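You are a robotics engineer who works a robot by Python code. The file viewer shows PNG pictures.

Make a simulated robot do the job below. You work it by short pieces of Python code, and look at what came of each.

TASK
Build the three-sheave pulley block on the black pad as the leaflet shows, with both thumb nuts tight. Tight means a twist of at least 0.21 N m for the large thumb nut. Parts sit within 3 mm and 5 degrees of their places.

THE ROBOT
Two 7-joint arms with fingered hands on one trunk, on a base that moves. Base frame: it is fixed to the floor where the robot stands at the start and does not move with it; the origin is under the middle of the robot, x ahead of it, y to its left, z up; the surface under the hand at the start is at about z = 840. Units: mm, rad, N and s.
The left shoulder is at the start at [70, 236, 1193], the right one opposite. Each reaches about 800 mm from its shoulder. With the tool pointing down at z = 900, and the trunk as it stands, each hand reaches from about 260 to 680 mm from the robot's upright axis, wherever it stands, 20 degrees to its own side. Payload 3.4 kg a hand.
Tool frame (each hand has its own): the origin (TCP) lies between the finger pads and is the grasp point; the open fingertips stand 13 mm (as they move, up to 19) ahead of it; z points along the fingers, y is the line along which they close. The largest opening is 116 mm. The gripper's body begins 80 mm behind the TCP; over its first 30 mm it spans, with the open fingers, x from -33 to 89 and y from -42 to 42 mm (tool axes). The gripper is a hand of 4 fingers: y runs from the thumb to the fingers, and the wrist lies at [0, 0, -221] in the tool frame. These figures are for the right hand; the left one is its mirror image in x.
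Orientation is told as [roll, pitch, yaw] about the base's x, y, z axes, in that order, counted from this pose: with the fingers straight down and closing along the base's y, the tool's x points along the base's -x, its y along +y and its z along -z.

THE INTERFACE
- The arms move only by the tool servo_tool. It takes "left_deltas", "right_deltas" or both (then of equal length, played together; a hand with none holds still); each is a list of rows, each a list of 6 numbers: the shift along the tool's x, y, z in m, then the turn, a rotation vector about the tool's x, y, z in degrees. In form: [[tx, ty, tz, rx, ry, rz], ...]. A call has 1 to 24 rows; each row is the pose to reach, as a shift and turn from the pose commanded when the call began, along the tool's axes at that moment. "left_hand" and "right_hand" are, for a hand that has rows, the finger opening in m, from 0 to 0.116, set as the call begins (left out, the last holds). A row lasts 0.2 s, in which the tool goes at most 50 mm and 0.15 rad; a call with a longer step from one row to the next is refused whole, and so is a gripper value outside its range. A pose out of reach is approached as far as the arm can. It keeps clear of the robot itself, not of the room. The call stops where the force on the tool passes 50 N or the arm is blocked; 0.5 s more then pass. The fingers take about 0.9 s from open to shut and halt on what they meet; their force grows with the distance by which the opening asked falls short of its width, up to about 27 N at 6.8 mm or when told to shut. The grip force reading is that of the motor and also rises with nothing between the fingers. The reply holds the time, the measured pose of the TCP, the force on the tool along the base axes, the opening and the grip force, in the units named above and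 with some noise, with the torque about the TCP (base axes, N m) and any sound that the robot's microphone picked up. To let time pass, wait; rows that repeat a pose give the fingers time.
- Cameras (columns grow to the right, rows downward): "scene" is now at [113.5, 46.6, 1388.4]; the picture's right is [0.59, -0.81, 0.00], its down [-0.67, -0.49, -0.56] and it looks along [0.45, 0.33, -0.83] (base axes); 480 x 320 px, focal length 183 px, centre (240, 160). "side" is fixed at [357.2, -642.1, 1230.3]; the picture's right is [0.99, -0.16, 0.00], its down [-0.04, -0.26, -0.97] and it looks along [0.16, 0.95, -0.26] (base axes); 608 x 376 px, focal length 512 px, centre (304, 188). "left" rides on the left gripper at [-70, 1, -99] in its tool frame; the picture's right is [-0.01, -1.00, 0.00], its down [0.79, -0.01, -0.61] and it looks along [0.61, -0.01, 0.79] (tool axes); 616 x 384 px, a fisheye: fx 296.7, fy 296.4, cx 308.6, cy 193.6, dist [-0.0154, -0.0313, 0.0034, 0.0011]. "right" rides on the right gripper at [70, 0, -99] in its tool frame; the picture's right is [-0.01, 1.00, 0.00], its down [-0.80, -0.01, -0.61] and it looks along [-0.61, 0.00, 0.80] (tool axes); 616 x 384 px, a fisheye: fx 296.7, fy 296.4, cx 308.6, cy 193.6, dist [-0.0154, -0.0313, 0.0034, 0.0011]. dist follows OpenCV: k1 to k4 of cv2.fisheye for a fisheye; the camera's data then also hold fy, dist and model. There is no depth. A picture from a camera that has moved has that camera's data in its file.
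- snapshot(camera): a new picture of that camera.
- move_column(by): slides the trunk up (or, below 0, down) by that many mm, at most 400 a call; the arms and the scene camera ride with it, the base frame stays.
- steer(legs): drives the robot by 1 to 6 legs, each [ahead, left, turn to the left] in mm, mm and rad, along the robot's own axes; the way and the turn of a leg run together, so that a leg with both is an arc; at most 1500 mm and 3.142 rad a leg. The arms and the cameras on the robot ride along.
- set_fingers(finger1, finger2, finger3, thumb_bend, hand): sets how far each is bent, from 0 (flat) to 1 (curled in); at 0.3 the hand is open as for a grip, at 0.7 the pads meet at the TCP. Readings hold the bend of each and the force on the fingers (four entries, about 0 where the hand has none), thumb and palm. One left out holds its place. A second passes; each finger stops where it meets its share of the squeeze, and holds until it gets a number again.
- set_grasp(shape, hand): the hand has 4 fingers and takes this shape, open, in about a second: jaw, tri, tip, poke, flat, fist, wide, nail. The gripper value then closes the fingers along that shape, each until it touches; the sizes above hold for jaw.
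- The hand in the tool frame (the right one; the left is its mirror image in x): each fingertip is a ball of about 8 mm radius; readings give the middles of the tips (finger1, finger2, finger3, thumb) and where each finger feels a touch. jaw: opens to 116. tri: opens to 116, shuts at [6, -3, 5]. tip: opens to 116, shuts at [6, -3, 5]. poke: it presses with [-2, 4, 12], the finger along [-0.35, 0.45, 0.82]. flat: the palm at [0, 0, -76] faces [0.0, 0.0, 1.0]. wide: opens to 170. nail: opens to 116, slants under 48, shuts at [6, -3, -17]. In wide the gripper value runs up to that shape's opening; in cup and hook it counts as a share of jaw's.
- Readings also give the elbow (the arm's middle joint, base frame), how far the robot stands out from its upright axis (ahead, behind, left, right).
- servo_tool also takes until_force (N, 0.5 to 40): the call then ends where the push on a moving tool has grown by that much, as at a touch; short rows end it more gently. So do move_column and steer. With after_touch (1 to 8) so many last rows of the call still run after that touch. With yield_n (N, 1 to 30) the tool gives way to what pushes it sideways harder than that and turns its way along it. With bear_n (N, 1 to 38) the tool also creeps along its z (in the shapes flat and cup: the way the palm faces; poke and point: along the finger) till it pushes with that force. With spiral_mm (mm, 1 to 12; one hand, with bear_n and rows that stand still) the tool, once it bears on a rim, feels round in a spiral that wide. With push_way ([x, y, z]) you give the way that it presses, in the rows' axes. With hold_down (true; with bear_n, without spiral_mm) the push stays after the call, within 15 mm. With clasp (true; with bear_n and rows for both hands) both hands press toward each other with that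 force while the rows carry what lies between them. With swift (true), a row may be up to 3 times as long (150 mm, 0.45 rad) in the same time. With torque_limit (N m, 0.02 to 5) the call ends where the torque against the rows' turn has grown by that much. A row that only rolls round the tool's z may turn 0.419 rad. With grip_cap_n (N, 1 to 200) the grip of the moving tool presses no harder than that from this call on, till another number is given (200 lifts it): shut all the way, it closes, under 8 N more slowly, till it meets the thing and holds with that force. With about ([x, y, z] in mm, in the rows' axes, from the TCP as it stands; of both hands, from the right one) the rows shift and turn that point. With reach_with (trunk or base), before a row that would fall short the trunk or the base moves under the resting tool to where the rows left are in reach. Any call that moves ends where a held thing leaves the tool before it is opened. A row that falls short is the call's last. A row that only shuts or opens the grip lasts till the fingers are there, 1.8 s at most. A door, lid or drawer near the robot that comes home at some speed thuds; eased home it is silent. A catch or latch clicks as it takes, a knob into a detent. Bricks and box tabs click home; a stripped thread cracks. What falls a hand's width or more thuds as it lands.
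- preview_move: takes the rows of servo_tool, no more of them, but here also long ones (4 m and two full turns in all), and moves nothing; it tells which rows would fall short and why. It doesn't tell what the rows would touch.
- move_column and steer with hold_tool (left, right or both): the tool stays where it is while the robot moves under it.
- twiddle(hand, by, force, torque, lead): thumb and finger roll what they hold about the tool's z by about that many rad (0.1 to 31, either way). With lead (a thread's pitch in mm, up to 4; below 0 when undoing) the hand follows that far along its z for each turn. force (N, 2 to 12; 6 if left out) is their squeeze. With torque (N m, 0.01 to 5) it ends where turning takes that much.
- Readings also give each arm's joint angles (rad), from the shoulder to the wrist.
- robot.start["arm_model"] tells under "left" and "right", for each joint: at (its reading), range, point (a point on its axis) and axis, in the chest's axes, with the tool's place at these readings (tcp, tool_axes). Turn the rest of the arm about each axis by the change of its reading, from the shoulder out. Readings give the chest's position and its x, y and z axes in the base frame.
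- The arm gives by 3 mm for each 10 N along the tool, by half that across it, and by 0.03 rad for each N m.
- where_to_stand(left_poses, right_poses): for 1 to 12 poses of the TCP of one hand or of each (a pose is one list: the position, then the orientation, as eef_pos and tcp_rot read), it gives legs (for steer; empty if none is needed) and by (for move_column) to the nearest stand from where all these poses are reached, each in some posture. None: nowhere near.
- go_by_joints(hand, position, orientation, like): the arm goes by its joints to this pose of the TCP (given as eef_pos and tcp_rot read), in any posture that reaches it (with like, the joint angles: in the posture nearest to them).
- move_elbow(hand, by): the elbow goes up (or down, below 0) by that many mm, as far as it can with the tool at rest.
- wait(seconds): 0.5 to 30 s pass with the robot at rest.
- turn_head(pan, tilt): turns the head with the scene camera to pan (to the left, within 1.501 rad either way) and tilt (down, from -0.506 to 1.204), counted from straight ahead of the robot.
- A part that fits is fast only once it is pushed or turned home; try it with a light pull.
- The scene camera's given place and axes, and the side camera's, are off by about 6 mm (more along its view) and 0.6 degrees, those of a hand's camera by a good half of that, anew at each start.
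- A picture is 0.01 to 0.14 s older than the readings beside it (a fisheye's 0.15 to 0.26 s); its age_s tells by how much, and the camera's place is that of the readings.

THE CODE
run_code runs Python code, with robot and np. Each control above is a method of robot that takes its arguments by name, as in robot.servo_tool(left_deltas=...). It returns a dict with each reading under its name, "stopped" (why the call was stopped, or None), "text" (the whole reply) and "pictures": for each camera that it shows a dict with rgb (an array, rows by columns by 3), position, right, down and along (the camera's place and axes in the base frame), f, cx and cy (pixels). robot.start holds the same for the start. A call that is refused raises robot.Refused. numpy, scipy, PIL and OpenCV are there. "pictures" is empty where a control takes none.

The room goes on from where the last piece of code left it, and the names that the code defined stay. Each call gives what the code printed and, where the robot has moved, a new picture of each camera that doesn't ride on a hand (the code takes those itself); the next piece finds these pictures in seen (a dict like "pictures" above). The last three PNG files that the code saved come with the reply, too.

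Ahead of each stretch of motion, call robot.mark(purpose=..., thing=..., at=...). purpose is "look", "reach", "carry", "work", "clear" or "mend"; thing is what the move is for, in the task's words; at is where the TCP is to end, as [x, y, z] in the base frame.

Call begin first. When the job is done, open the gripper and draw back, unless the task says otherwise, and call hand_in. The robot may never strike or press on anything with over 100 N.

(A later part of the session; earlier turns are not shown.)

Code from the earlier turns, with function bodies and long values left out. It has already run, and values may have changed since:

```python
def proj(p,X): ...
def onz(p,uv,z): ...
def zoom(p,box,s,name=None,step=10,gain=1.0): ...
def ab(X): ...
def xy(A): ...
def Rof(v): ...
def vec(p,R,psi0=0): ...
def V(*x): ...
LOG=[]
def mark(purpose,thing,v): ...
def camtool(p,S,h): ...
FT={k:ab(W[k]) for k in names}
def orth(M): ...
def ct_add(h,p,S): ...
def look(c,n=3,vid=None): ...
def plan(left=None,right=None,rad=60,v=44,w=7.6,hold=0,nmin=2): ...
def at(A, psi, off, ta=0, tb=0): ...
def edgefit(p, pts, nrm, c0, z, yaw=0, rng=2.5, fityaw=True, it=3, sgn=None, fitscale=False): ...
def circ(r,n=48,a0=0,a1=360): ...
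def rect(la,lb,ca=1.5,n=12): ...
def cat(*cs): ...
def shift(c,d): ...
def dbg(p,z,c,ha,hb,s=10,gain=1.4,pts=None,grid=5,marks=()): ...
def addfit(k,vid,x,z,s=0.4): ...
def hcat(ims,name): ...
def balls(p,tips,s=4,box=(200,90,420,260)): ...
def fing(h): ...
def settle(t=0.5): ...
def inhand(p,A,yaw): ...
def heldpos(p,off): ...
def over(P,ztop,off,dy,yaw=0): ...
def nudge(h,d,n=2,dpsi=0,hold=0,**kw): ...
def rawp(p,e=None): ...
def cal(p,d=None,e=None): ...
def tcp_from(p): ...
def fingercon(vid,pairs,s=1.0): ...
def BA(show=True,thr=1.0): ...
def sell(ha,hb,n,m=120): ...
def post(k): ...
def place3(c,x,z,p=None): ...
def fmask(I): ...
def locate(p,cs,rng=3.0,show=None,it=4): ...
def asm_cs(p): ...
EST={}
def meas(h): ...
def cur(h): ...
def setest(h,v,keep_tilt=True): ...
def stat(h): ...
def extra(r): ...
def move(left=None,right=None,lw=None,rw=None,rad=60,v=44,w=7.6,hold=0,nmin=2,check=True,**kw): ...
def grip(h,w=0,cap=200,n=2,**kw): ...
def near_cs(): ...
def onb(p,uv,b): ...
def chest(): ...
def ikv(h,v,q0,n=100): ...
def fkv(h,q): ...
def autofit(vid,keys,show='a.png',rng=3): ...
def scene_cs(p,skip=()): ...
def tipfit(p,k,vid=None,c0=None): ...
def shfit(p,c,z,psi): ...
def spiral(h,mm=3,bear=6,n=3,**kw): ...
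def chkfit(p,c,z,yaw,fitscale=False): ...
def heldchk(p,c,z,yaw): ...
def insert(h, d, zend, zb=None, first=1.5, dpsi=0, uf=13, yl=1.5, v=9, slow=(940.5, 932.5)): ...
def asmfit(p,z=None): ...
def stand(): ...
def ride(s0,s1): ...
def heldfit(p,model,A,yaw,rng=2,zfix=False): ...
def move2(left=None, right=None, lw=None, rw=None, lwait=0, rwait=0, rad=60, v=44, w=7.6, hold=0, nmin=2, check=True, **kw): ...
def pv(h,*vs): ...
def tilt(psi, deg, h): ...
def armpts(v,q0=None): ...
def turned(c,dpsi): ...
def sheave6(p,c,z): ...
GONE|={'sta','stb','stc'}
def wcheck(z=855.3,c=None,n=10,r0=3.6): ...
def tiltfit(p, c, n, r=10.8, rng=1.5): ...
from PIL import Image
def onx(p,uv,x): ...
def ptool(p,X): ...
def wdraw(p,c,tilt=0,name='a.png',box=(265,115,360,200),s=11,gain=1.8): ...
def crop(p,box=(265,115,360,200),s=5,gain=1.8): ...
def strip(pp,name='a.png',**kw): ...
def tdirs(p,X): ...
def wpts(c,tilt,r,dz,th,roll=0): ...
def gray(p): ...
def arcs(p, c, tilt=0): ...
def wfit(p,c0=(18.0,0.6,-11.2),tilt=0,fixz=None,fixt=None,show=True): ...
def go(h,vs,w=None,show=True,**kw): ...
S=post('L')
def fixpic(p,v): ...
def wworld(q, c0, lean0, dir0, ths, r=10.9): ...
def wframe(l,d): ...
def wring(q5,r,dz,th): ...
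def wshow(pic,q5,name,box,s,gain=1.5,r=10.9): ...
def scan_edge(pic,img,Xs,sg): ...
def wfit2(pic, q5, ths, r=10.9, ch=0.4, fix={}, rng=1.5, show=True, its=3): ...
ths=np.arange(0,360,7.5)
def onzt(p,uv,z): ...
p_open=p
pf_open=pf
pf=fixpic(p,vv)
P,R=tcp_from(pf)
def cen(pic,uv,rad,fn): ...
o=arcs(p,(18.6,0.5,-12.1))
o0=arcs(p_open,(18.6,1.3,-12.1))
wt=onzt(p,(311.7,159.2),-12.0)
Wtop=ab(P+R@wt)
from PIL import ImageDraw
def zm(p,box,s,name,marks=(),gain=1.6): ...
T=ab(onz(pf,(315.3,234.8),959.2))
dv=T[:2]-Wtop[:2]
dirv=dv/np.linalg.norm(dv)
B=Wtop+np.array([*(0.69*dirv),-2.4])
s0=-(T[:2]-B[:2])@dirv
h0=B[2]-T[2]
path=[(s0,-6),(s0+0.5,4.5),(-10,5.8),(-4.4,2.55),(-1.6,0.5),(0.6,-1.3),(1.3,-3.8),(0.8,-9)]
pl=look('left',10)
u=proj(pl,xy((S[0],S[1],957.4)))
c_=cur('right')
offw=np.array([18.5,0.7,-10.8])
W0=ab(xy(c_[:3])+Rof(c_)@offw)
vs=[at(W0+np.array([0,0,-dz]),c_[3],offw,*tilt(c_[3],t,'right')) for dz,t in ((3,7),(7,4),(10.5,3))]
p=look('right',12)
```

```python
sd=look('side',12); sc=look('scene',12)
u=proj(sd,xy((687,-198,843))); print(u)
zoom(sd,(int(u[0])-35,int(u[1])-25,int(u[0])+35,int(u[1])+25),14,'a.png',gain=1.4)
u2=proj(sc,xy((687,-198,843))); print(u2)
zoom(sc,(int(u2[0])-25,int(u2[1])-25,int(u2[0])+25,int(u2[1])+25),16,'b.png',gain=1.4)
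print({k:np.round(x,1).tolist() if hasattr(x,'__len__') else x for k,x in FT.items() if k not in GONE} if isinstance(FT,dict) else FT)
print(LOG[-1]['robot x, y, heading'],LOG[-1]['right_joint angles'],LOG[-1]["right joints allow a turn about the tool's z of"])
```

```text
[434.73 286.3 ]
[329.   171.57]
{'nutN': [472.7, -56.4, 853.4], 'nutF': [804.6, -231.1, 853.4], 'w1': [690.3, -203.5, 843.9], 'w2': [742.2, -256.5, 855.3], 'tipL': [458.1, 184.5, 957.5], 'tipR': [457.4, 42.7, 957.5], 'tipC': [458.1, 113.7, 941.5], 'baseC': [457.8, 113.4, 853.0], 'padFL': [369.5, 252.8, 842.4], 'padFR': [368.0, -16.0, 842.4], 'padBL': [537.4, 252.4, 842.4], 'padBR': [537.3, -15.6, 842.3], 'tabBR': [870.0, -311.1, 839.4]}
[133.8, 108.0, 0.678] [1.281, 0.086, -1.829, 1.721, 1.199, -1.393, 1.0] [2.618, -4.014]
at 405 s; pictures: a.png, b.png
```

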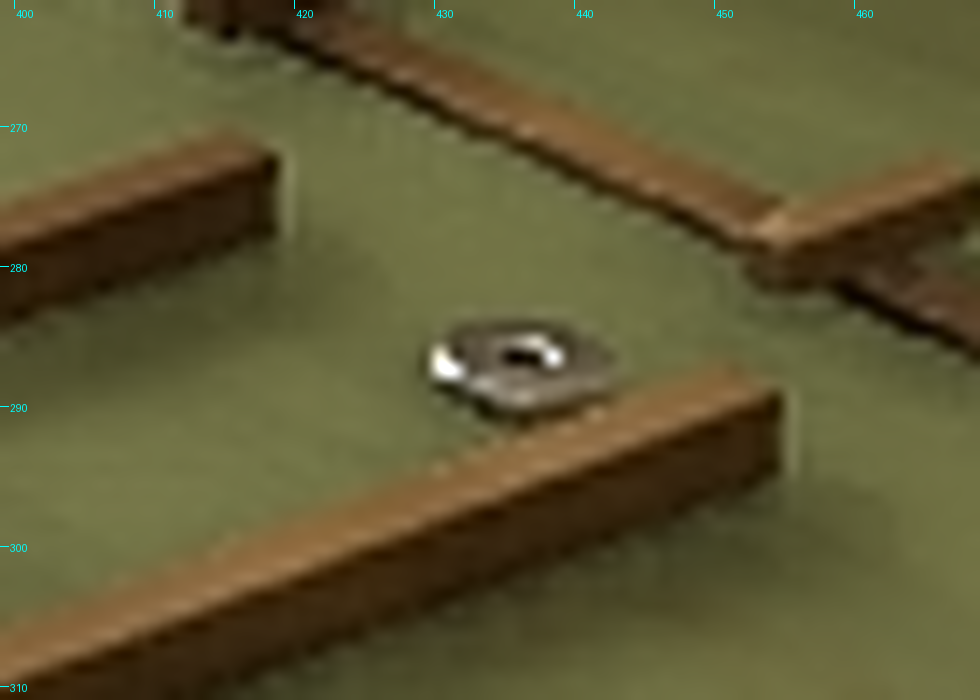

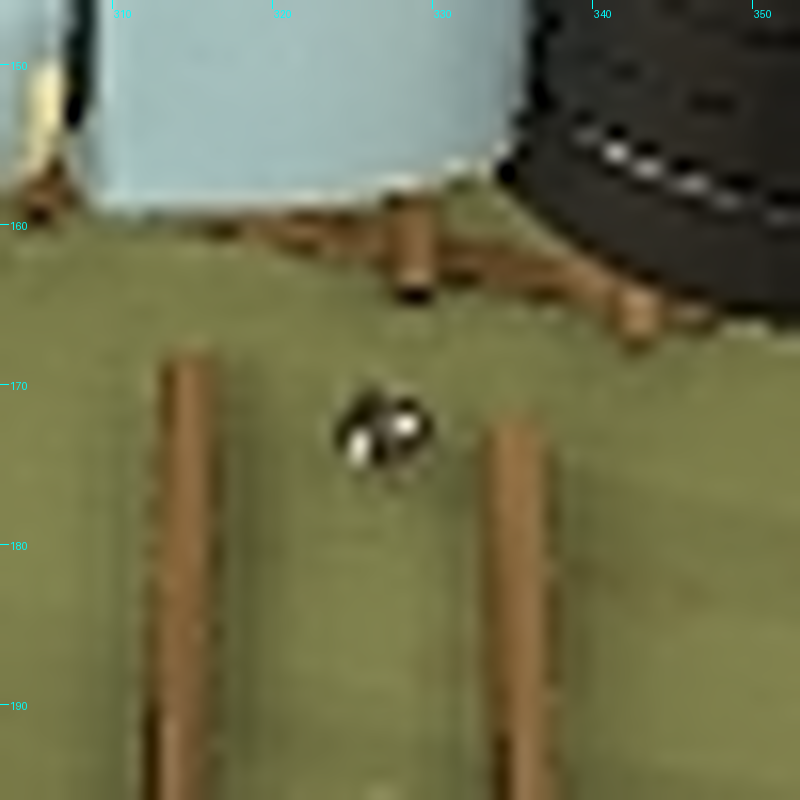

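```python
print('washer side',ab(onz(sd,(436.1,286.2),843.3)).round(1),'scene',ab(onz(sc,(326.9,173.0),843)).round(1))
for nm,uv,z in (('Rrail far corner in',(451.2,287.0),852),('Rrail far corner out',(454.6,289.0),852),('Lrail far corner in',(418.8,272.0),852),('Lrail out',(415.6,270.2),852),('bar near top',(454.2,278.3),851.6)):
    print(nm,ab(onz(sd,uv,z)).round(1))
for nm,uv,z in (('Lrail end',(314.7,168),852),('Rrail end',(335,172.3),852),('bar near',(328.8,163.8),851.6)):
    print(nm,ab(onz(sc,uv,z)).round(1))
# finger slant from the open picture: centres of tip ball, middle of distal link, joint ball (x=+19 plane)
im=Image.fromarray(np.clip(gray(pf_open)*1.5,0,255).astype('uint8')).crop((60,120,330,330)).resize((1080,840),Image.BICUBIC); im.save('a.png')
zoom(p_open,(60,120,330,330),4,'a.png',gain=1.5)
```

```text
washer side [ 688.7 -199.5  843.3] scene [ 678.4 -189.9  843. ]
Rrail far corner in [ 692.9 -227.5  852. ]
Rrail far corner out [ 691.6 -235.6  852. ]
Lrail far corner in [ 692.6 -155.5  852. ]
Lrail out [ 693.5 -146.9  852. ]
bar near top [ 724.3 -207.4  851.6]
Lrail end [ 684.  -138.7  852. ]
Rrail end [ 684.  -217.4  852. ]
bar near [ 717.6 -193.4  851.6]
at 405 s; pictures: a.png
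```

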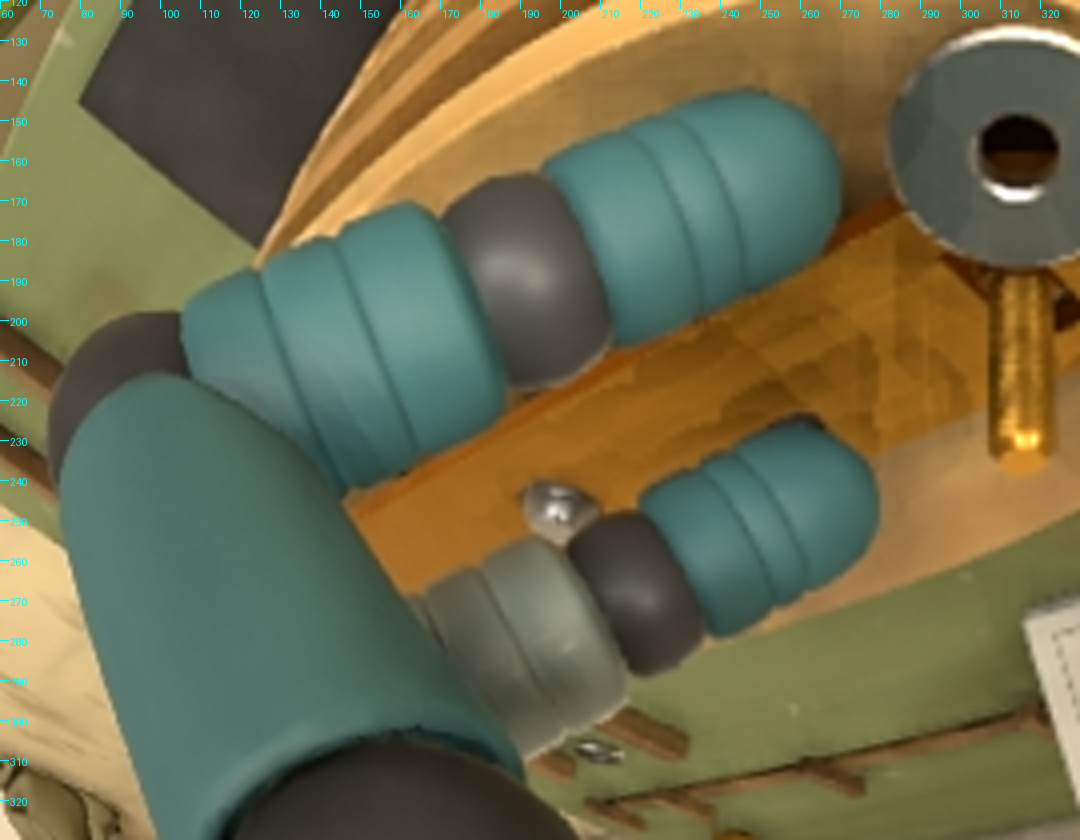

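```python
for uv in [(246,166),(192,190),(110,222)]: print(onx(p_open,uv,19.2).round(1))
for uv in [(259,247),(219,268)]: print(onx(p_open,uv,-19.2).round(1))
def boxd(X,lo,hi):
    X=np.asarray(X); return np.linalg.norm(np.maximum(np.maximum(np.array(lo)-X,X-np.array(hi)),0),axis=-1)
BOX={'railL':((400,-151.5,840),(693,-141.5,852)),'railR':((400,-232,840),(693,-222,852)),'bar1':((724.5,-204.8,840),(760,-197.8,851.6)),'bar2':((724.5,-259.8,840),(760,-252.8,851.6)),'spine':((738,-290,840),(748,-50,844))}
def fing_pts(w):
    y0=w/2+8; out=[]
    for x in (19.2,-19.2):
        for sg in (1,-1):
            for s in np.linspace(0,50,26):
                out.append((x,sg*(y0+s*np.cos(np.radians(38))),-17.3-s*np.sin(np.radians(38)),7.7+s*0.04))
            for dx in (-4,4): out.append((x+dx,sg*(y0-2),-9.3,0.6))
    return np.array(out)
def clear(v,ws=(27,20,10,0)):
    res={}
    for w in ws:
        F=fing_pts(w); X=np.array([ab(xy(v[:3])+Rof(v)@f[:3]) for f in F])
        for k,(lo,hi) in BOX.items(): res[k]=min(res.get(k,99),(boxd(X,lo,hi)-F[:,3]).min())
    return {k:round(float(x),1) for k,x in res.items()}
W1=np.array([688,-195.5,843.3])
for ps in (45,60,75,90,100,110):
    for tl in (4,8,12):
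        g=at(W1,ps,np.array([19.5,0,-12.0]),*tilt(ps,tl,'right')); print(ps,tl,clear(g))
```

```text
[ 19.2 -21.1 -16.6]
[ 19.2 -36.3 -29.8]
[ 19.2 -60.5 -45.6]
[-19.2 -21.  -17.8]
[-19.2 -35.8 -29.6]
45 4 {'railL': -3.5, 'railR': 6.9, 'bar1': 1.8, 'bar2': 19.1, 'spine': 2.9}
45 8 {'railL': -2.0, 'railR': 6.1, 'bar1': 3.2, 'bar2': 18.1, 'spine': 5.2}
45 12 {'railL': -0.3, 'railR': 5.2, 'bar1': 4.5, 'bar2': 17.1, 'spine': 7.6}
60 4 {'railL': -7.6, 'railR': 12.1, 'bar1': 4.5, 'bar2': 27.0, 'spine': 5.8}
60 8 {'railL': -5.6, 'railR': 11.2, 'bar1': 5.3, 'bar2': 25.4, 'spine': 8.1}
60 12 {'railL': -3.0, 'railR': 10.3, 'bar1': 6.1, 'bar2': 23.8, 'spine': 10.3}
75 4 {'railL': -6.5, 'railR': 16.1, 'bar1': -0.6, 'bar2': 37.8, 'spine': 9.8}
75 8 {'railL': -4.8, 'railR': 15.4, 'bar1': -0.4, 'bar2': 35.9, 'spine': 12.0}
75 12 {'railL': -2.3, 'railR': 14.6, 'bar1': -0.2, 'bar2': 34.0, 'spine': 13.7}
90 4 {'railL': -1.9, 'railR': 18.0, 'bar1': -1.2, 'bar2': 48.6, 'spine': 12.7}
90 8 {'railL': -1.0, 'railR': 17.1, 'bar1': -1.4, 'bar2': 47.4, 'spine': 12.6}
90 12 {'railL': 0.8, 'railR': 16.1, 'bar1': -1.6, 'bar2': 45.8, 'spine': 12.4}
100 4 {'railL': -3.5, 'railR': 12.5, 'bar1': 1.9, 'bar2': 54.0, 'spine': 12.9}
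100 8 {'railL': -2.4, 'railR': 11.4, 'bar1': 1.1, 'bar2': 52.7, 'spine': 12.7}
100 12 {'railL': -0.4, 'railR': 10.3, 'bar1': 0.3, 'bar2': 51.3, 'spine': 12.4}
110 4 {'railL': -6.2, 'railR': 7.1, 'bar1': 6.8, 'bar2': 57.8, 'spine': 13.8}
110 8 {'railL': -4.5, 'railR': 6.1, 'bar1': 5.9, 'bar2': 56.8, 'spine': 13.5}
110 12 {'railL': -2.1, 'railR': 5.1, 'bar1': 5.0, 'bar2': 55.7, 'spine': 13.0}
at 405 s; pictures: none, as the robot has not moved
```

```python
W1=np.array([688,-196.5,843.3])
for ps in range(25,130,5):
    row=[]
    for tl in (6,10,14):
        g=at(W1,ps,np.array([20.0,0,-12.0]),*tilt(ps,tl,'right')); c=clear(g,(23,10,0)); k=min(c,key=c.get); row.append((tl,k,c[k]))
    print(ps,row)
```

```text
25 [(6, 'bar1', -6.6), (10, 'bar1', -4.0), (14, 'railR', -3.2)]
30 [(6, 'bar1', -4.6), (10, 'bar1', -2.8), (14, 'railR', -1.0)]
35 [(6, 'bar1', -2.2), (10, 'bar1', -0.5), (14, 'railR', 1.0)]
40 [(6, 'bar1', 0.4), (10, 'bar1', 1.9), (14, 'railR', 2.8)]
45 [(6, 'railL', -1.4), (10, 'railL', 0.3), (14, 'railL', 2.2)]
50 [(6, 'railL', -3.9), (10, 'railL', -1.7), (14, 'railL', 0.5)]
55 [(6, 'railL', -5.3), (10, 'railL', -3.2), (14, 'railL', -0.7)]
60 [(6, 'railL', -5.6), (10, 'railL', -3.5), (14, 'railL', -0.9)]
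65 [(6, 'railL', -5.7), (10, 'railL', -3.5), (14, 'railL', -0.8)]
70 [(6, 'railL', -5.4), (10, 'railL', -3.3), (14, 'railL', -0.7)]
75 [(6, 'railL', -4.8), (10, 'railL', -2.8), (14, 'railL', -0.6)]
80 [(6, 'railL', -3.9), (10, 'railL', -2.1), (14, 'railL', -0.6)]
85 [(6, 'railL', -2.6), (10, 'railL', -1.0), (14, 'bar1', -0.2)]
90 [(6, 'railL', -1.1), (10, 'bar1', -0.3), (14, 'bar1', -0.4)]
95 [(6, 'railL', -1.6), (10, 'railL', -0.2), (14, 'bar1', -0.4)]
100 [(6, 'railL', -2.6), (10, 'railL', -1.0), (14, 'bar1', 0.5)]
105 [(6, 'railL', -3.1), (10, 'railL', -1.5), (14, 'railL', 0.3)]
110 [(6, 'railL', -5.4), (10, 'railL', -3.3), (14, 'railL', -0.6)]
115 [(6, 'railL', -5.7), (10, 'railL', -3.5), (14, 'railL', -0.8)]
120 [(6, 'railL', -5.6), (10, 'railL', -3.5), (14, 'railL', -0.9)]
125 [(6, 'railL', -5.3), (10, 'railL', -3.3), (14, 'railL', -0.7)]
at 405 s; pictures: none, as the robot has not moved
```

```python
c_=cur('right')
PS1=41; TL1=9
gW=at(W1,PS1,np.array([20.3,0.7,-12.0]),*tilt(PS1,TL1,'right')); print(gW, clear(gW,(24,10,0)))
h1=gW+V(0,0,14)
up_=c_+V(0,0,40)
mid=V(600,-70,955,15,*tilt(15,7,'right'))
h0=gW+V(-8,10,48)
print(pv('right',up_,mid,h0,h1))
```

```text
[ 705.01 -182.64  834.62   41.      6.79    5.9 ] {'railL': 2.0, 'railR': 4.5, 'bar1': 1.6, 'bar2': 17.1, 'spine': 5.4}
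[[705.0, -183.0, 849.0, 41.0, 7.0, 6.0]] every row is in reach
right fingertips at the last pose, as now bent (base frame): [[694.0, 114.0, 863.0], [715.0, 146.0, 869.0], [727.0, 140.0, 869.0], [718.0, 103.0, 863.0]]
None
at 405 s; pictures: scene, side
```

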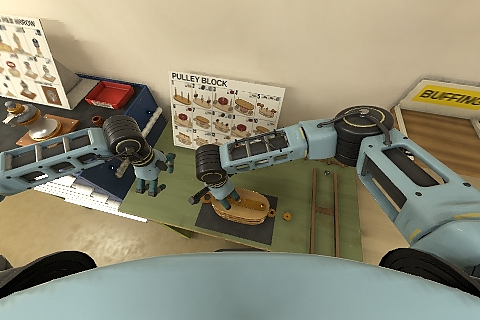

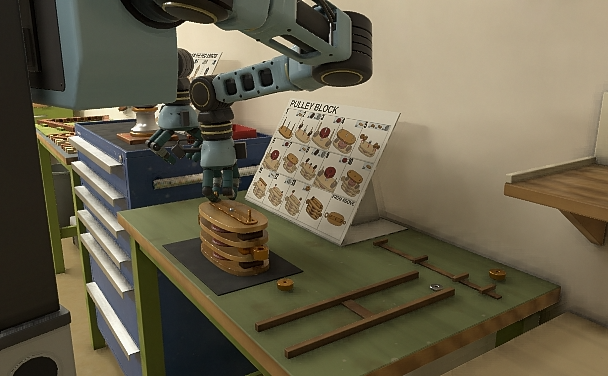

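```python
mark('clear','washer',up_)
go('right',[c_+V(0,0,0.8),c_+V(0,0,8),c_+V(0,0,26),c_+V(2,-2,40)],w=25)
p=look('right',12)
vv=locate(p,asm_cs(p)+scene_cs(p)); print(vv,cur('right'))
zoom(p,(235,45,395,205),6,'a.png',gain=1.5)
zoom(look('side',10),(195,175,245,215),18,'b.png',gain=1.5)
pl=look('left',10); u=proj(pl,xy((S[0],S[1],957.4)))
zoom(pl,(int(u[0])-40,int(u[1])-45,int(u[0])+40,int(u[1])+25),11,'c.png',gain=1.2)
```

```text
right t 407.2 [477.8, 171.7, 971.1, -34.9, 2.7, -1.7] F [-0.   0.2 -0.5] T [0.   0.03 0.  ] w 24.3 g 0.0 stop None
  locate: e [-0.8   1.93 -1.69 -0.   -0.    0.02] inliers 84 / 120
[477.58 173.97 969.65 -34.82   2.6   -1.69] [478.6  171.11 970.52 -34.8    2.46  -1.71]
at 407 s; pictures: scene, side, a.png, b.png, c.png
```

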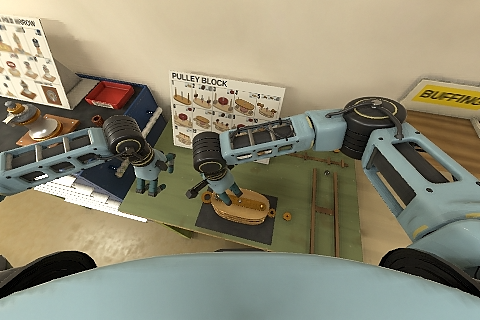

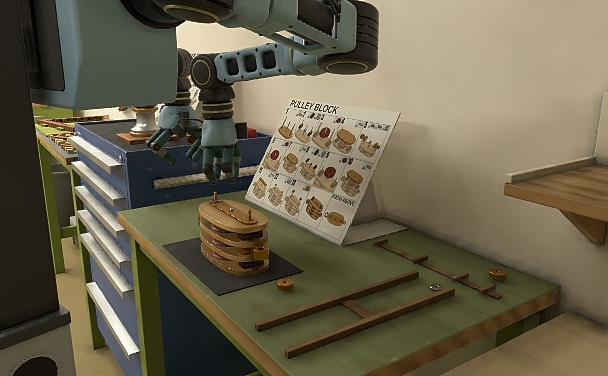

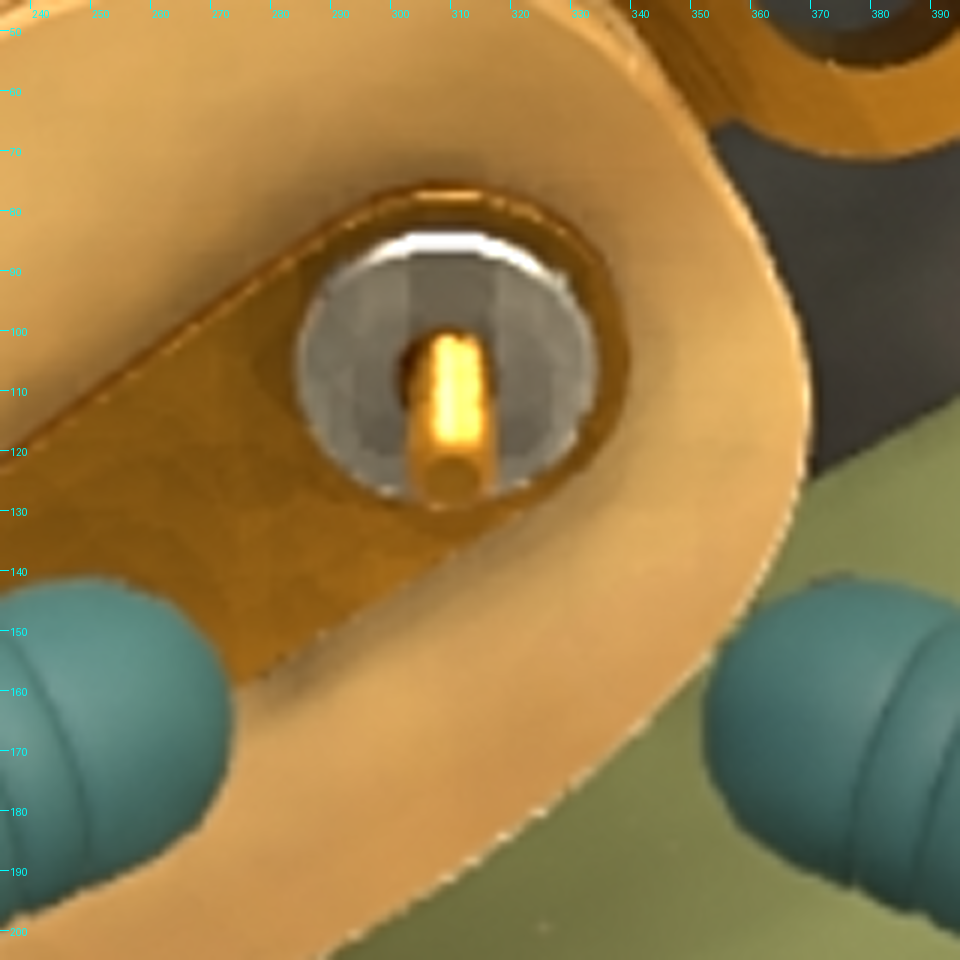

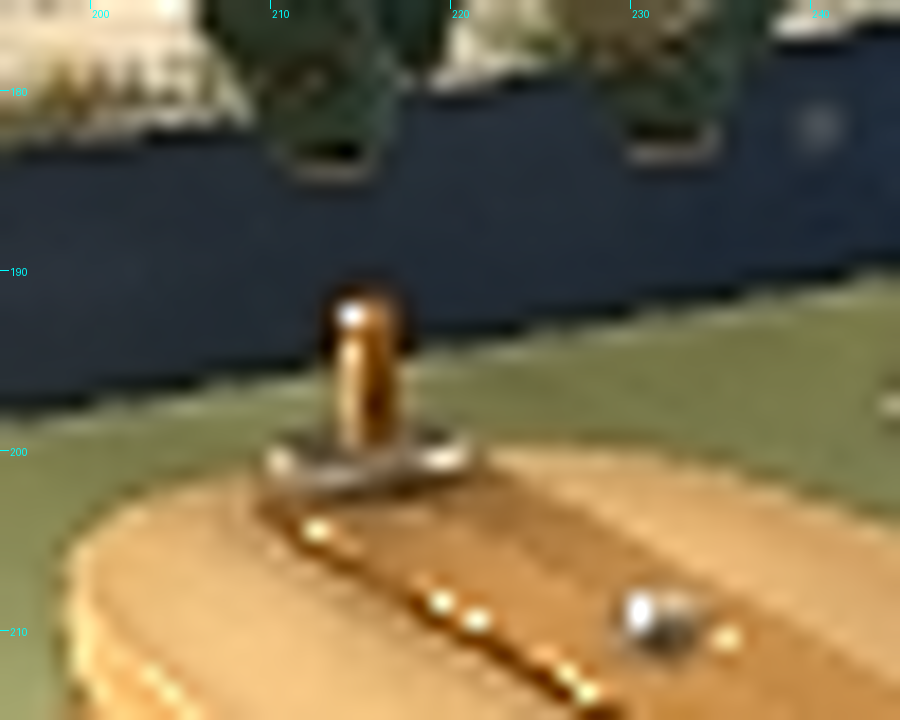

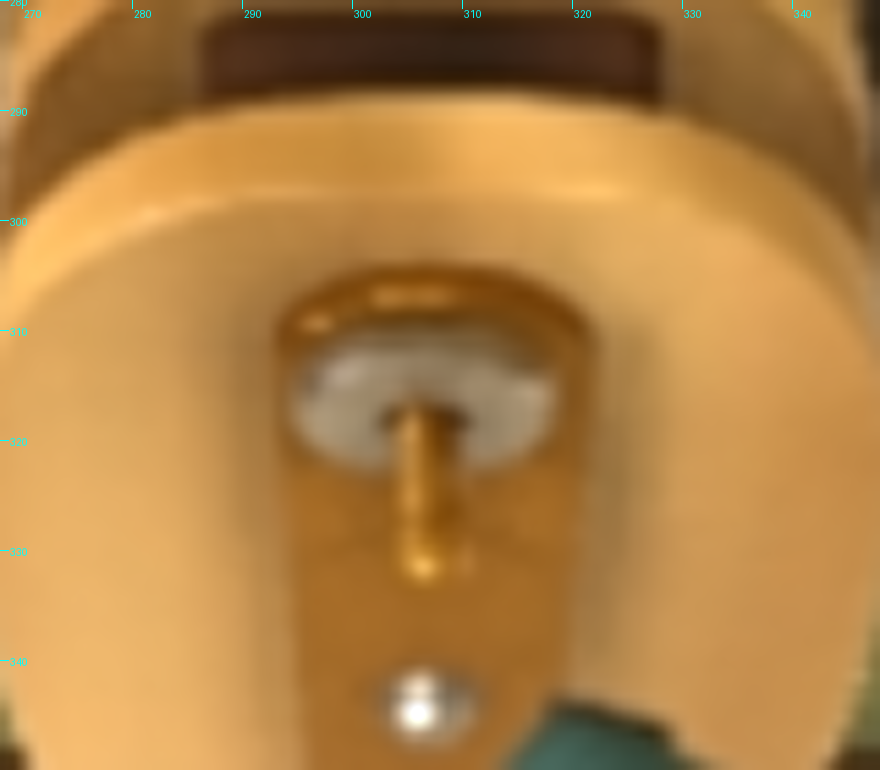

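```python
e=cur('right'); e[:3]+=0.5*(vv[:3]-e[:3]); EST['right']=e
mark('reach','washer',gW)
move2(right=[V(600,-70,958,15,*tilt(15,7,'right')),h0,h1],rad=40)
p=look('right',12)
vv=locate(p,scene_cs(p,skip=('w1','w2'))+asm_cs(p)); print(vv,cur('right'))
pf=fixpic(p,vv)
Image.fromarray(np.clip(gray(p)*1.2,0,255).astype('uint8')).resize((1232,768),Image.LANCZOS).save('a.png')
dbg(pf,852,(700,-190),50,50,s=9,gain=1.4).save('b.png')
```

```text
right t 411.0 [703.4, -186.1, 848.5, 40.8, 6.9, 6.0] F [0.5 0.6 0.4] T [0.02 0.02 0.03] w 24.3 g 0.0 stop None
  locate: e [0. 0. 0. 0. 0. 0.] inliers 0 / 0
[ 703.26 -185.94  848.8    40.78    6.86    5.96] [ 704.61 -183.5   848.59   41.      6.79    5.9 ]
at 411 s; pictures: scene, side, a.png, b.png
```

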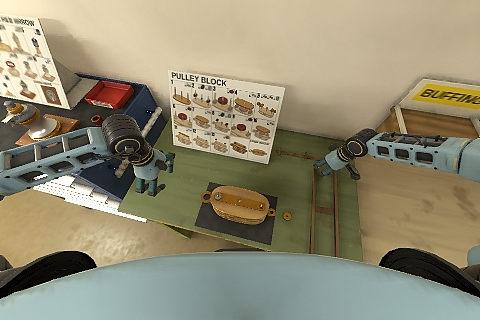

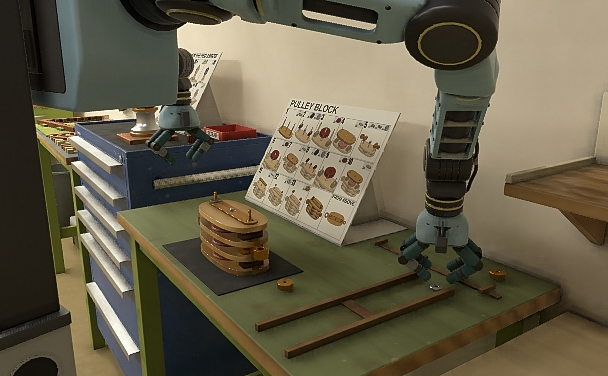

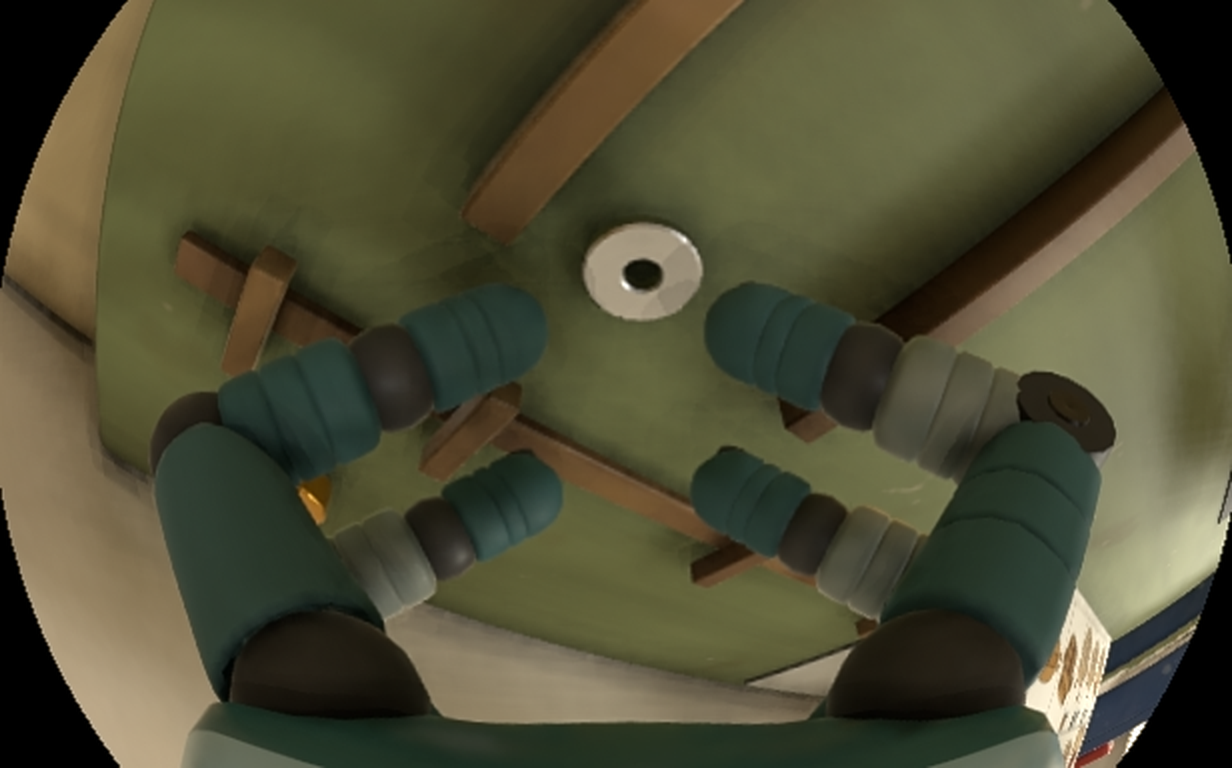

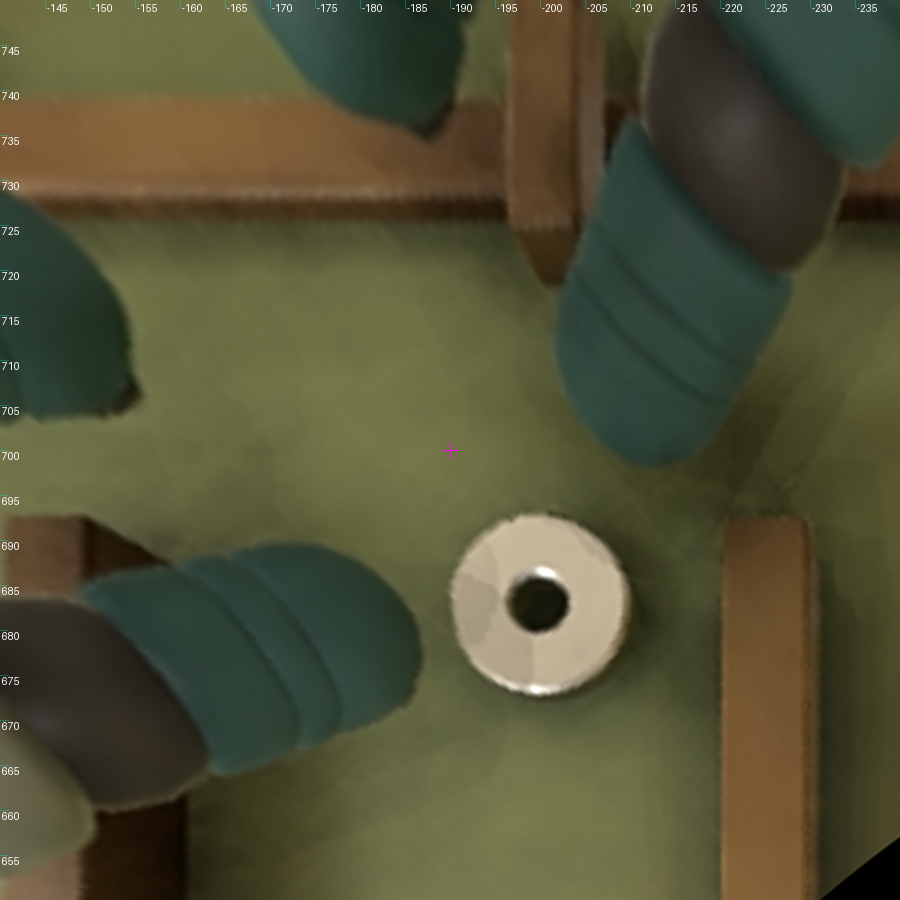

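```python
BOX={'railL':((400,-149.3,840),(692.8,-140,852)),'railR':((400,-230.3,840),(692.5,-220.3,852)),'bar1':((725,-203.7,840),(760,-196.5,851.6)),'spine':((738,-290,840),(748,-50,844))}
c=ab(onz(pf,(321.3,137.3),843.3)); print(c)
def wfit_lum(pic,q5,r=11.0,th=3.0):
    global gray
    im=gray(pic); 
    q=dict(pic); g=im.mean(2); 
    fake=np.stack([200-g*0.6,np.zeros_like(g)+50,g*0.6],2); q['rgb']=fake
    return q
fq=wfit_lum(pf,None)
fa=wfit2(fq,[c[0],c[1],843.3,0.01,0],ths,r=11.0,fix={2:843.3,3:0.0})
fb=wfit2(fq,[c[0],c[1],843.3,0.01,0],ths,r=11.0,fix={3:0.0})
W1=np.array([*(0.5*(fa[:2]+c[:2])),843.3]); print(W1)
for ps in (33,36,39,42,45,48):
    row=[]
    for tl in (5,7,9):
        g=at(W1,ps,np.array([20.0,0.7,-12.0]),*tilt(ps,tl,'right')); cc=clear(g,(24,10,0)); k=min(cc,key=cc.get); row.append((tl,k,cc[k]))
    print(ps,row)
wshow(pf,fa,'a.png',(280,100,360,175),12,r=11.0,gain=1.2)
```

```text
[ 686.16 -195.06  843.3 ]
wfit2 [ 686.79 -194.58  843.3    -0.      0.26   10.87] rms 0.315
wfit2 [ 687.32 -194.05  842.25   -0.      0.05   11.  ] rms 0.327
[ 686.47 -194.82  843.3 ]
33 [(5, 'bar1', -4.0), (7, 'bar1', -3.1), (9, 'bar1', -2.2)]
36 [(5, 'bar1', -2.5), (7, 'bar1', -1.6), (9, 'bar1', -0.8)]
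39 [(5, 'bar1', -0.9), (7, 'bar1', -0.1), (9, 'bar1', 0.7)]
42 [(5, 'railL', -1.0), (7, 'railL', -0.2), (9, 'railL', 0.7)]
45 [(5, 'railL', -2.5), (7, 'railL', -1.6), (9, 'railL', -0.6)]
48 [(5, 'railL', -3.9), (7, 'railL', -2.8), (9, 'railL', -1.8)]
at 411 s; pictures: a.png
```

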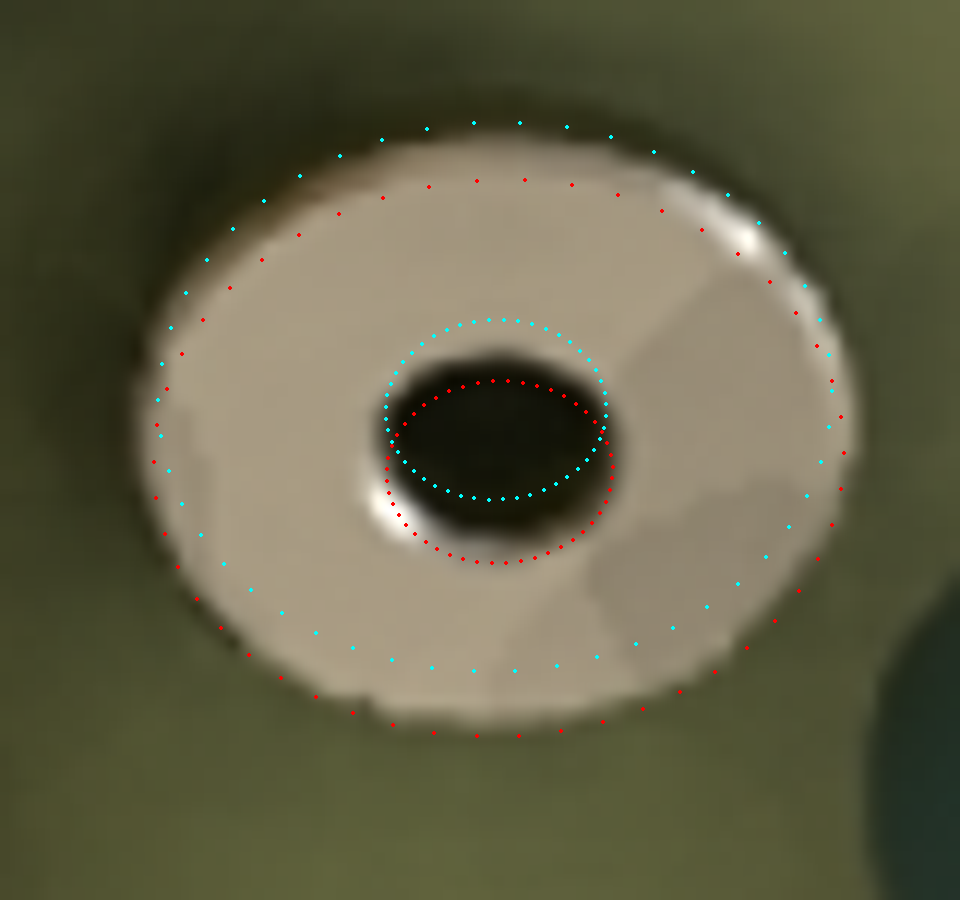

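```python
W1=np.array([686.2,-195.0,843.0])
for x in (19,20.5,22):
  for tl in (9,11):
    row=[]
    for ps in (38,40,42,44,46):
        g=at(W1,ps,np.array([x,0.7,-11.7]),*tilt(ps,tl,'right')); cc=clear(g,(22,10,0)); k=min(cc,key=cc.get); row.append((ps,k,cc[k]))
    print(x,tl,row)
print(cur('right'),vv)
```

```text
19 9 [(38, 'bar1', 0.1), (40, 'bar1', 1.0), (42, 'railL', 0.9), (44, 'railL', 0.2), (46, 'railL', -0.5)]
19 11 [(38, 'railR', 0.6), (40, 'railR', 1.3), (42, 'railL', 1.9), (44, 'railL', 1.2), (46, 'railL', 0.6)]
20.5 9 [(38, 'bar1', 0.8), (40, 'bar1', 1.8), (42, 'railL', 1.3), (44, 'railL', 0.4), (46, 'railL', -0.4)]
20.5 11 [(38, 'bar1', 1.6), (40, 'bar1', 2.6), (42, 'railL', 2.3), (44, 'railL', 1.4), (46, 'railL', 0.7)]
22 9 [(38, 'bar1', 1.6), (40, 'bar1', 2.6), (42, 'railL', 1.9), (44, 'railL', 1.0), (46, 'railL', -0.0)]
22 11 [(38, 'bar1', 2.4), (40, 'bar1', 3.4), (42, 'railL', 2.8), (44, 'railL', 1.9), (46, 'railL', 1.0)]
[ 704.61 -183.5   848.59   41.      6.79    5.9 ] [ 703.26 -185.94  848.8    40.78    6.86    5.96]
at 411 s; pictures: none, as the robot has not moved
```

```python
EST['right']=vv.copy(); c_=cur('right')
offp=np.array([20.8,0.7,-11.4])
gW=at(W1,40.5,offp,*tilt(40.5,10,'right')); print(gW)
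g1=gW+V(0,0,4)
go('right',[c_+(g1-c_)*np.array([0.8,0.8,0.4,0.7,0.7,0.7]),g1,g1],w=21)
fing('right')
p=look('right',12); P,R=tcp_from(p); vv=vec(P,R,40); print(vv,cur('right'))
zoom(p,(235,95,395,215),7,'a.png',gain=1.3)
```

```text
[ 703.74 -180.94  835.39   40.5     7.6     6.49]
right t 411.8 [702.9, -180.3, 840.1, 40.3, 7.5, 6.5] F [ 0.7  0.5 -0.3] T [-0.02 -0.01  0.  ] w 20.9 g 0.1 stop None
  nail tips [[19.5, 19.1, -16.3], [-19.3, 18.0, -16.3], [-18.8, -18.9, -17.0], [18.6, -18.1, -18.4]] bend [0.68, 0.68, 0.67, 0.48] ff [0.0, 0.0, 0.1, 0.1, 0.1, 0.1] []
[ 702.77 -179.7   840.25   40.34    7.46    6.55] [ 703.74 -180.94  839.39   40.5     7.6     6.49]
at 412 s; pictures: scene, side, a.png
```

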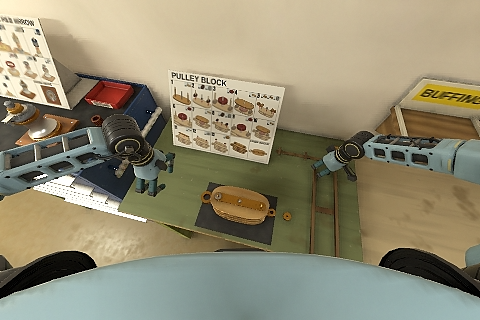

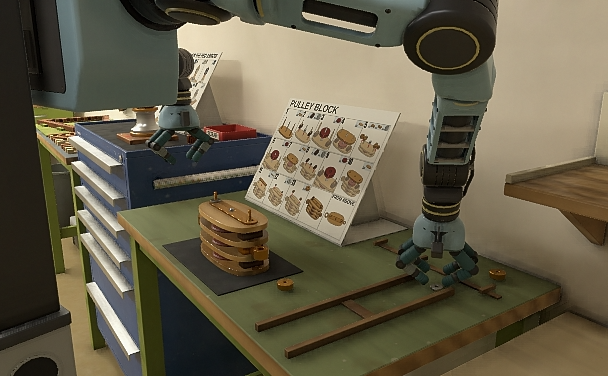

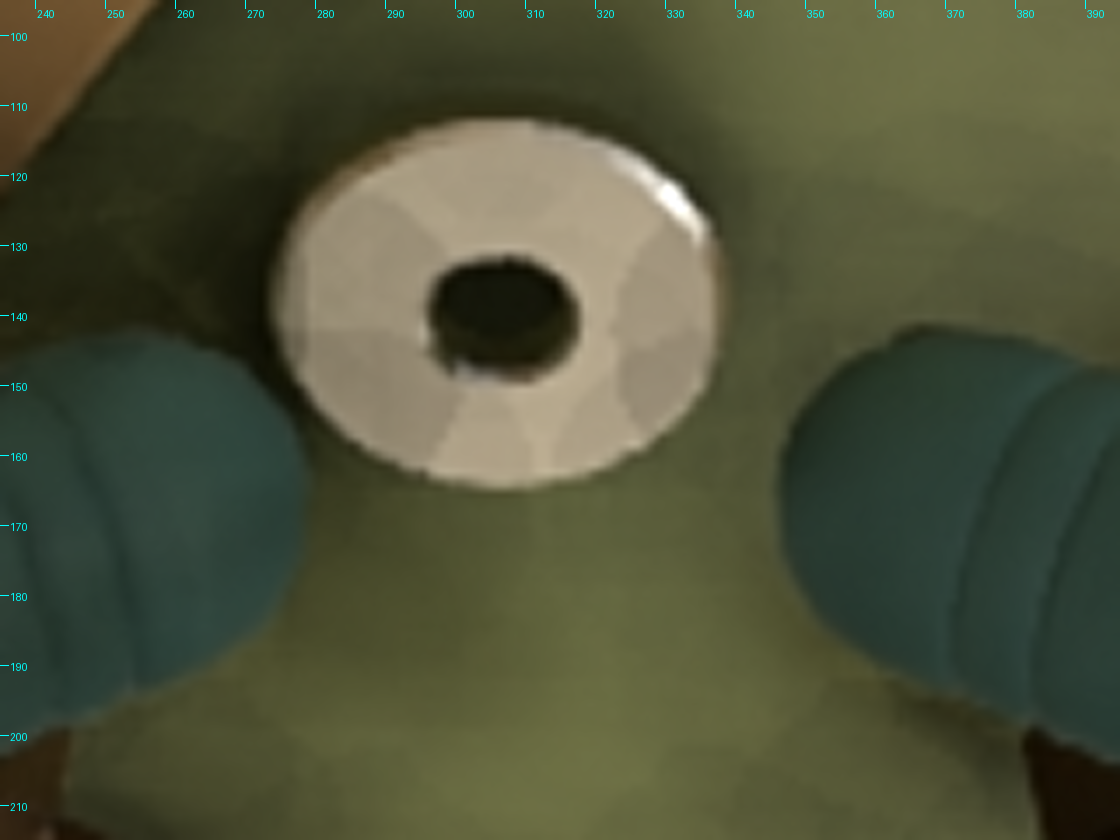

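```python
c=ab(onz(p,(306.5,140.8),843.0)); print(c, onzt(p,(306.5,140.8),-6.7))
g=at(c,vv[3],np.array([20.6,0.6,-11.4]),vv[4],vv[5]); d=(g-vv); print(d)
d[:2]*=0.85
c_=cur('right')
vs=[c_+V(d[0],d[1],z) for z in (-1.2,-2.6,-3.4,-4.2,-5.0,-5.8,-6.6,-7.4,-8.2)]
r=go('right',vs,until_force=1.8)
fing('right')
p=look('right',12); P,R=tcp_from(p); vv=vec(P,R,40); print(vv,cur('right'))
zoom(p,(235,95,395,215),7,'a.png',gain=1.3)
```

```text
[ 685.58 -195.95  843.  ] [22.76 -1.25 -6.7 ]
[ 0.14 -2.28 -4.93  0.    0.    0.  ]
STOPPED stopped in row 7 (right hand): the force on the tool changed by as much as was asked; the commanded pose now lies on the row's line, as far along as the tool got
right t 413.6 [703.6, -181.2, 836.4, 40.3, 7.7, 6.4] F [ 0.4 -0.6  1.6] T [ 0.02 -0.02 -0.02] w 20.8 g 0.1 stop stopped in row 7 (right hand): the force on the tool changed by as much as was asked; the commanded pose now lies on the row's line, as far along as the tool got
["stopped in row 7 (right hand): the force on the tool changed by as much as was asked; the commanded pose now lies on the row's line, as far along as the tool got"]
  nail tips [[19.5, 19.1, -16.3], [-19.3, 18.0, -16.3], [-18.8, -18.9, -17.0], [18.4, -17.8, -16.8]] bend [0.68, 0.68, 0.67, 0.48] ff [0.2, 0.0, 0.0, 0.1, 0.5, 0.0] [('right_touch', [None, None, None, [23.2, -15.7, -8.0]])]
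[ 702.63 -181.15  836.89   40.34    7.63    6.5 ] [ 703.74 -180.94  839.39   40.5     7.6     6.49]
at 414 s; pictures: scene, side, a.png
```

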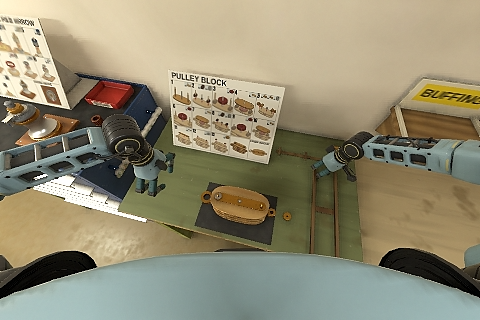

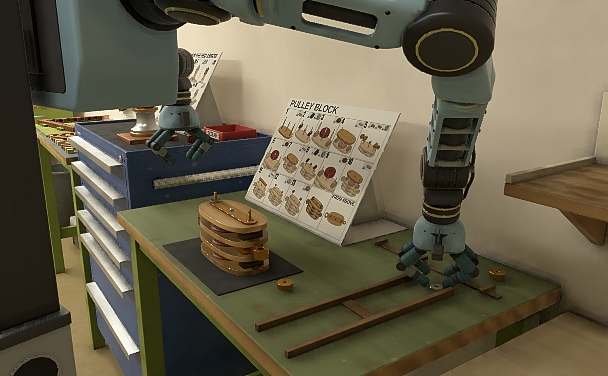

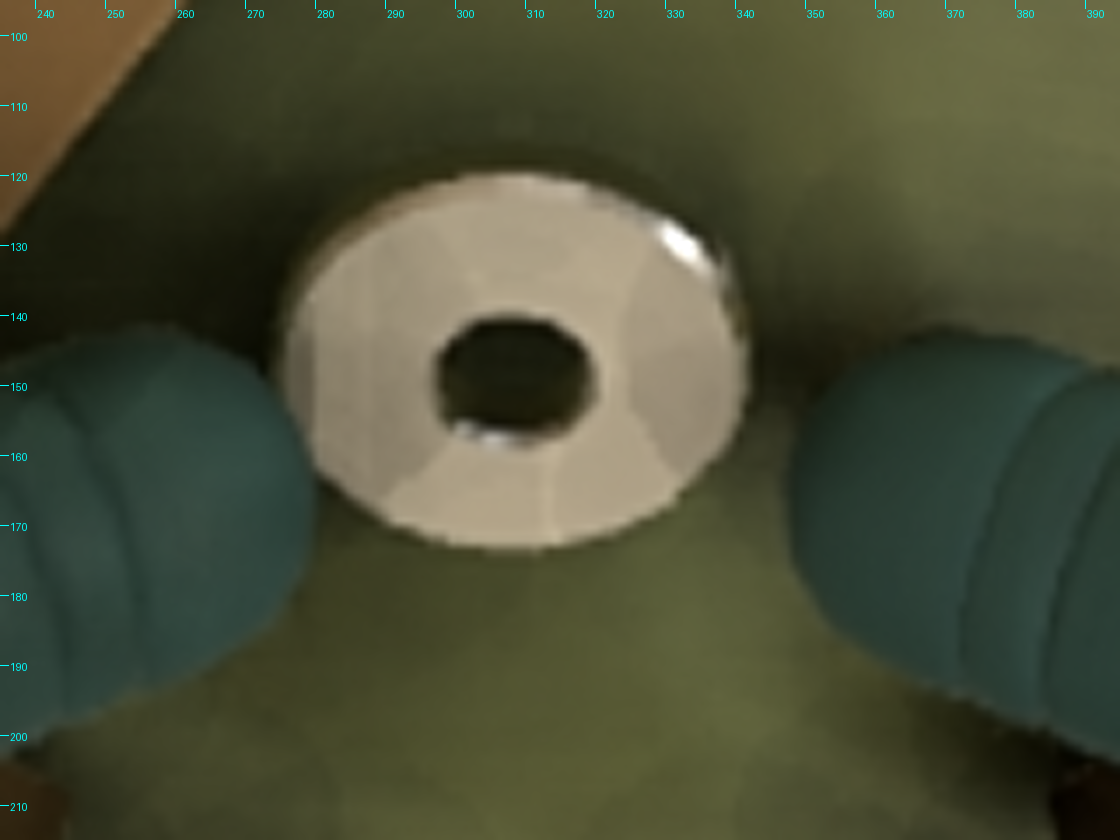

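```python
EST['right']=vv.copy(); EST['right'][2]=836.0
c_=cur('right')
r=go('right',[c_+V(0.2,-0.4,-1.5)]*5,w=0,bear_n=3.5,grip_cap_n=7)
fing('right')
p=look('right',12); P,R=tcp_from(p); vv=vec(P,R,40); print(vv,cur('right'))
zoom(p,(235,95,395,215),7,'a.png',gain=1.3)
```

```text
right t 415.3 [702.6, -181.1, 835.7, 40.3, 7.6, 6.4] F [0.4 0.  4. ] T [-0.06  0.05  0.01] w 8.8 g 7.1 stop None
  nail tips [[18.7, 14.9, -18.9], [-19.3, 5.7, -17.8], [-19.1, -6.9, -19.2], [19.1, -12.8, -18.8]] bend [0.72, 0.77, 0.76, 0.48] ff [4.8, 0.0, 0.0, 0.0, 5.5, 0.0] [('right_touch', [[23.1, 11.2, -10.3], None, None, [19.8, -11.6, -12.1]])]
[ 702.26 -181.18  836.3    40.35    7.6     6.44] [ 702.83 -181.55  834.5    40.34    7.63    6.5 ]
at 415 s; pictures: scene, side, a.png
```

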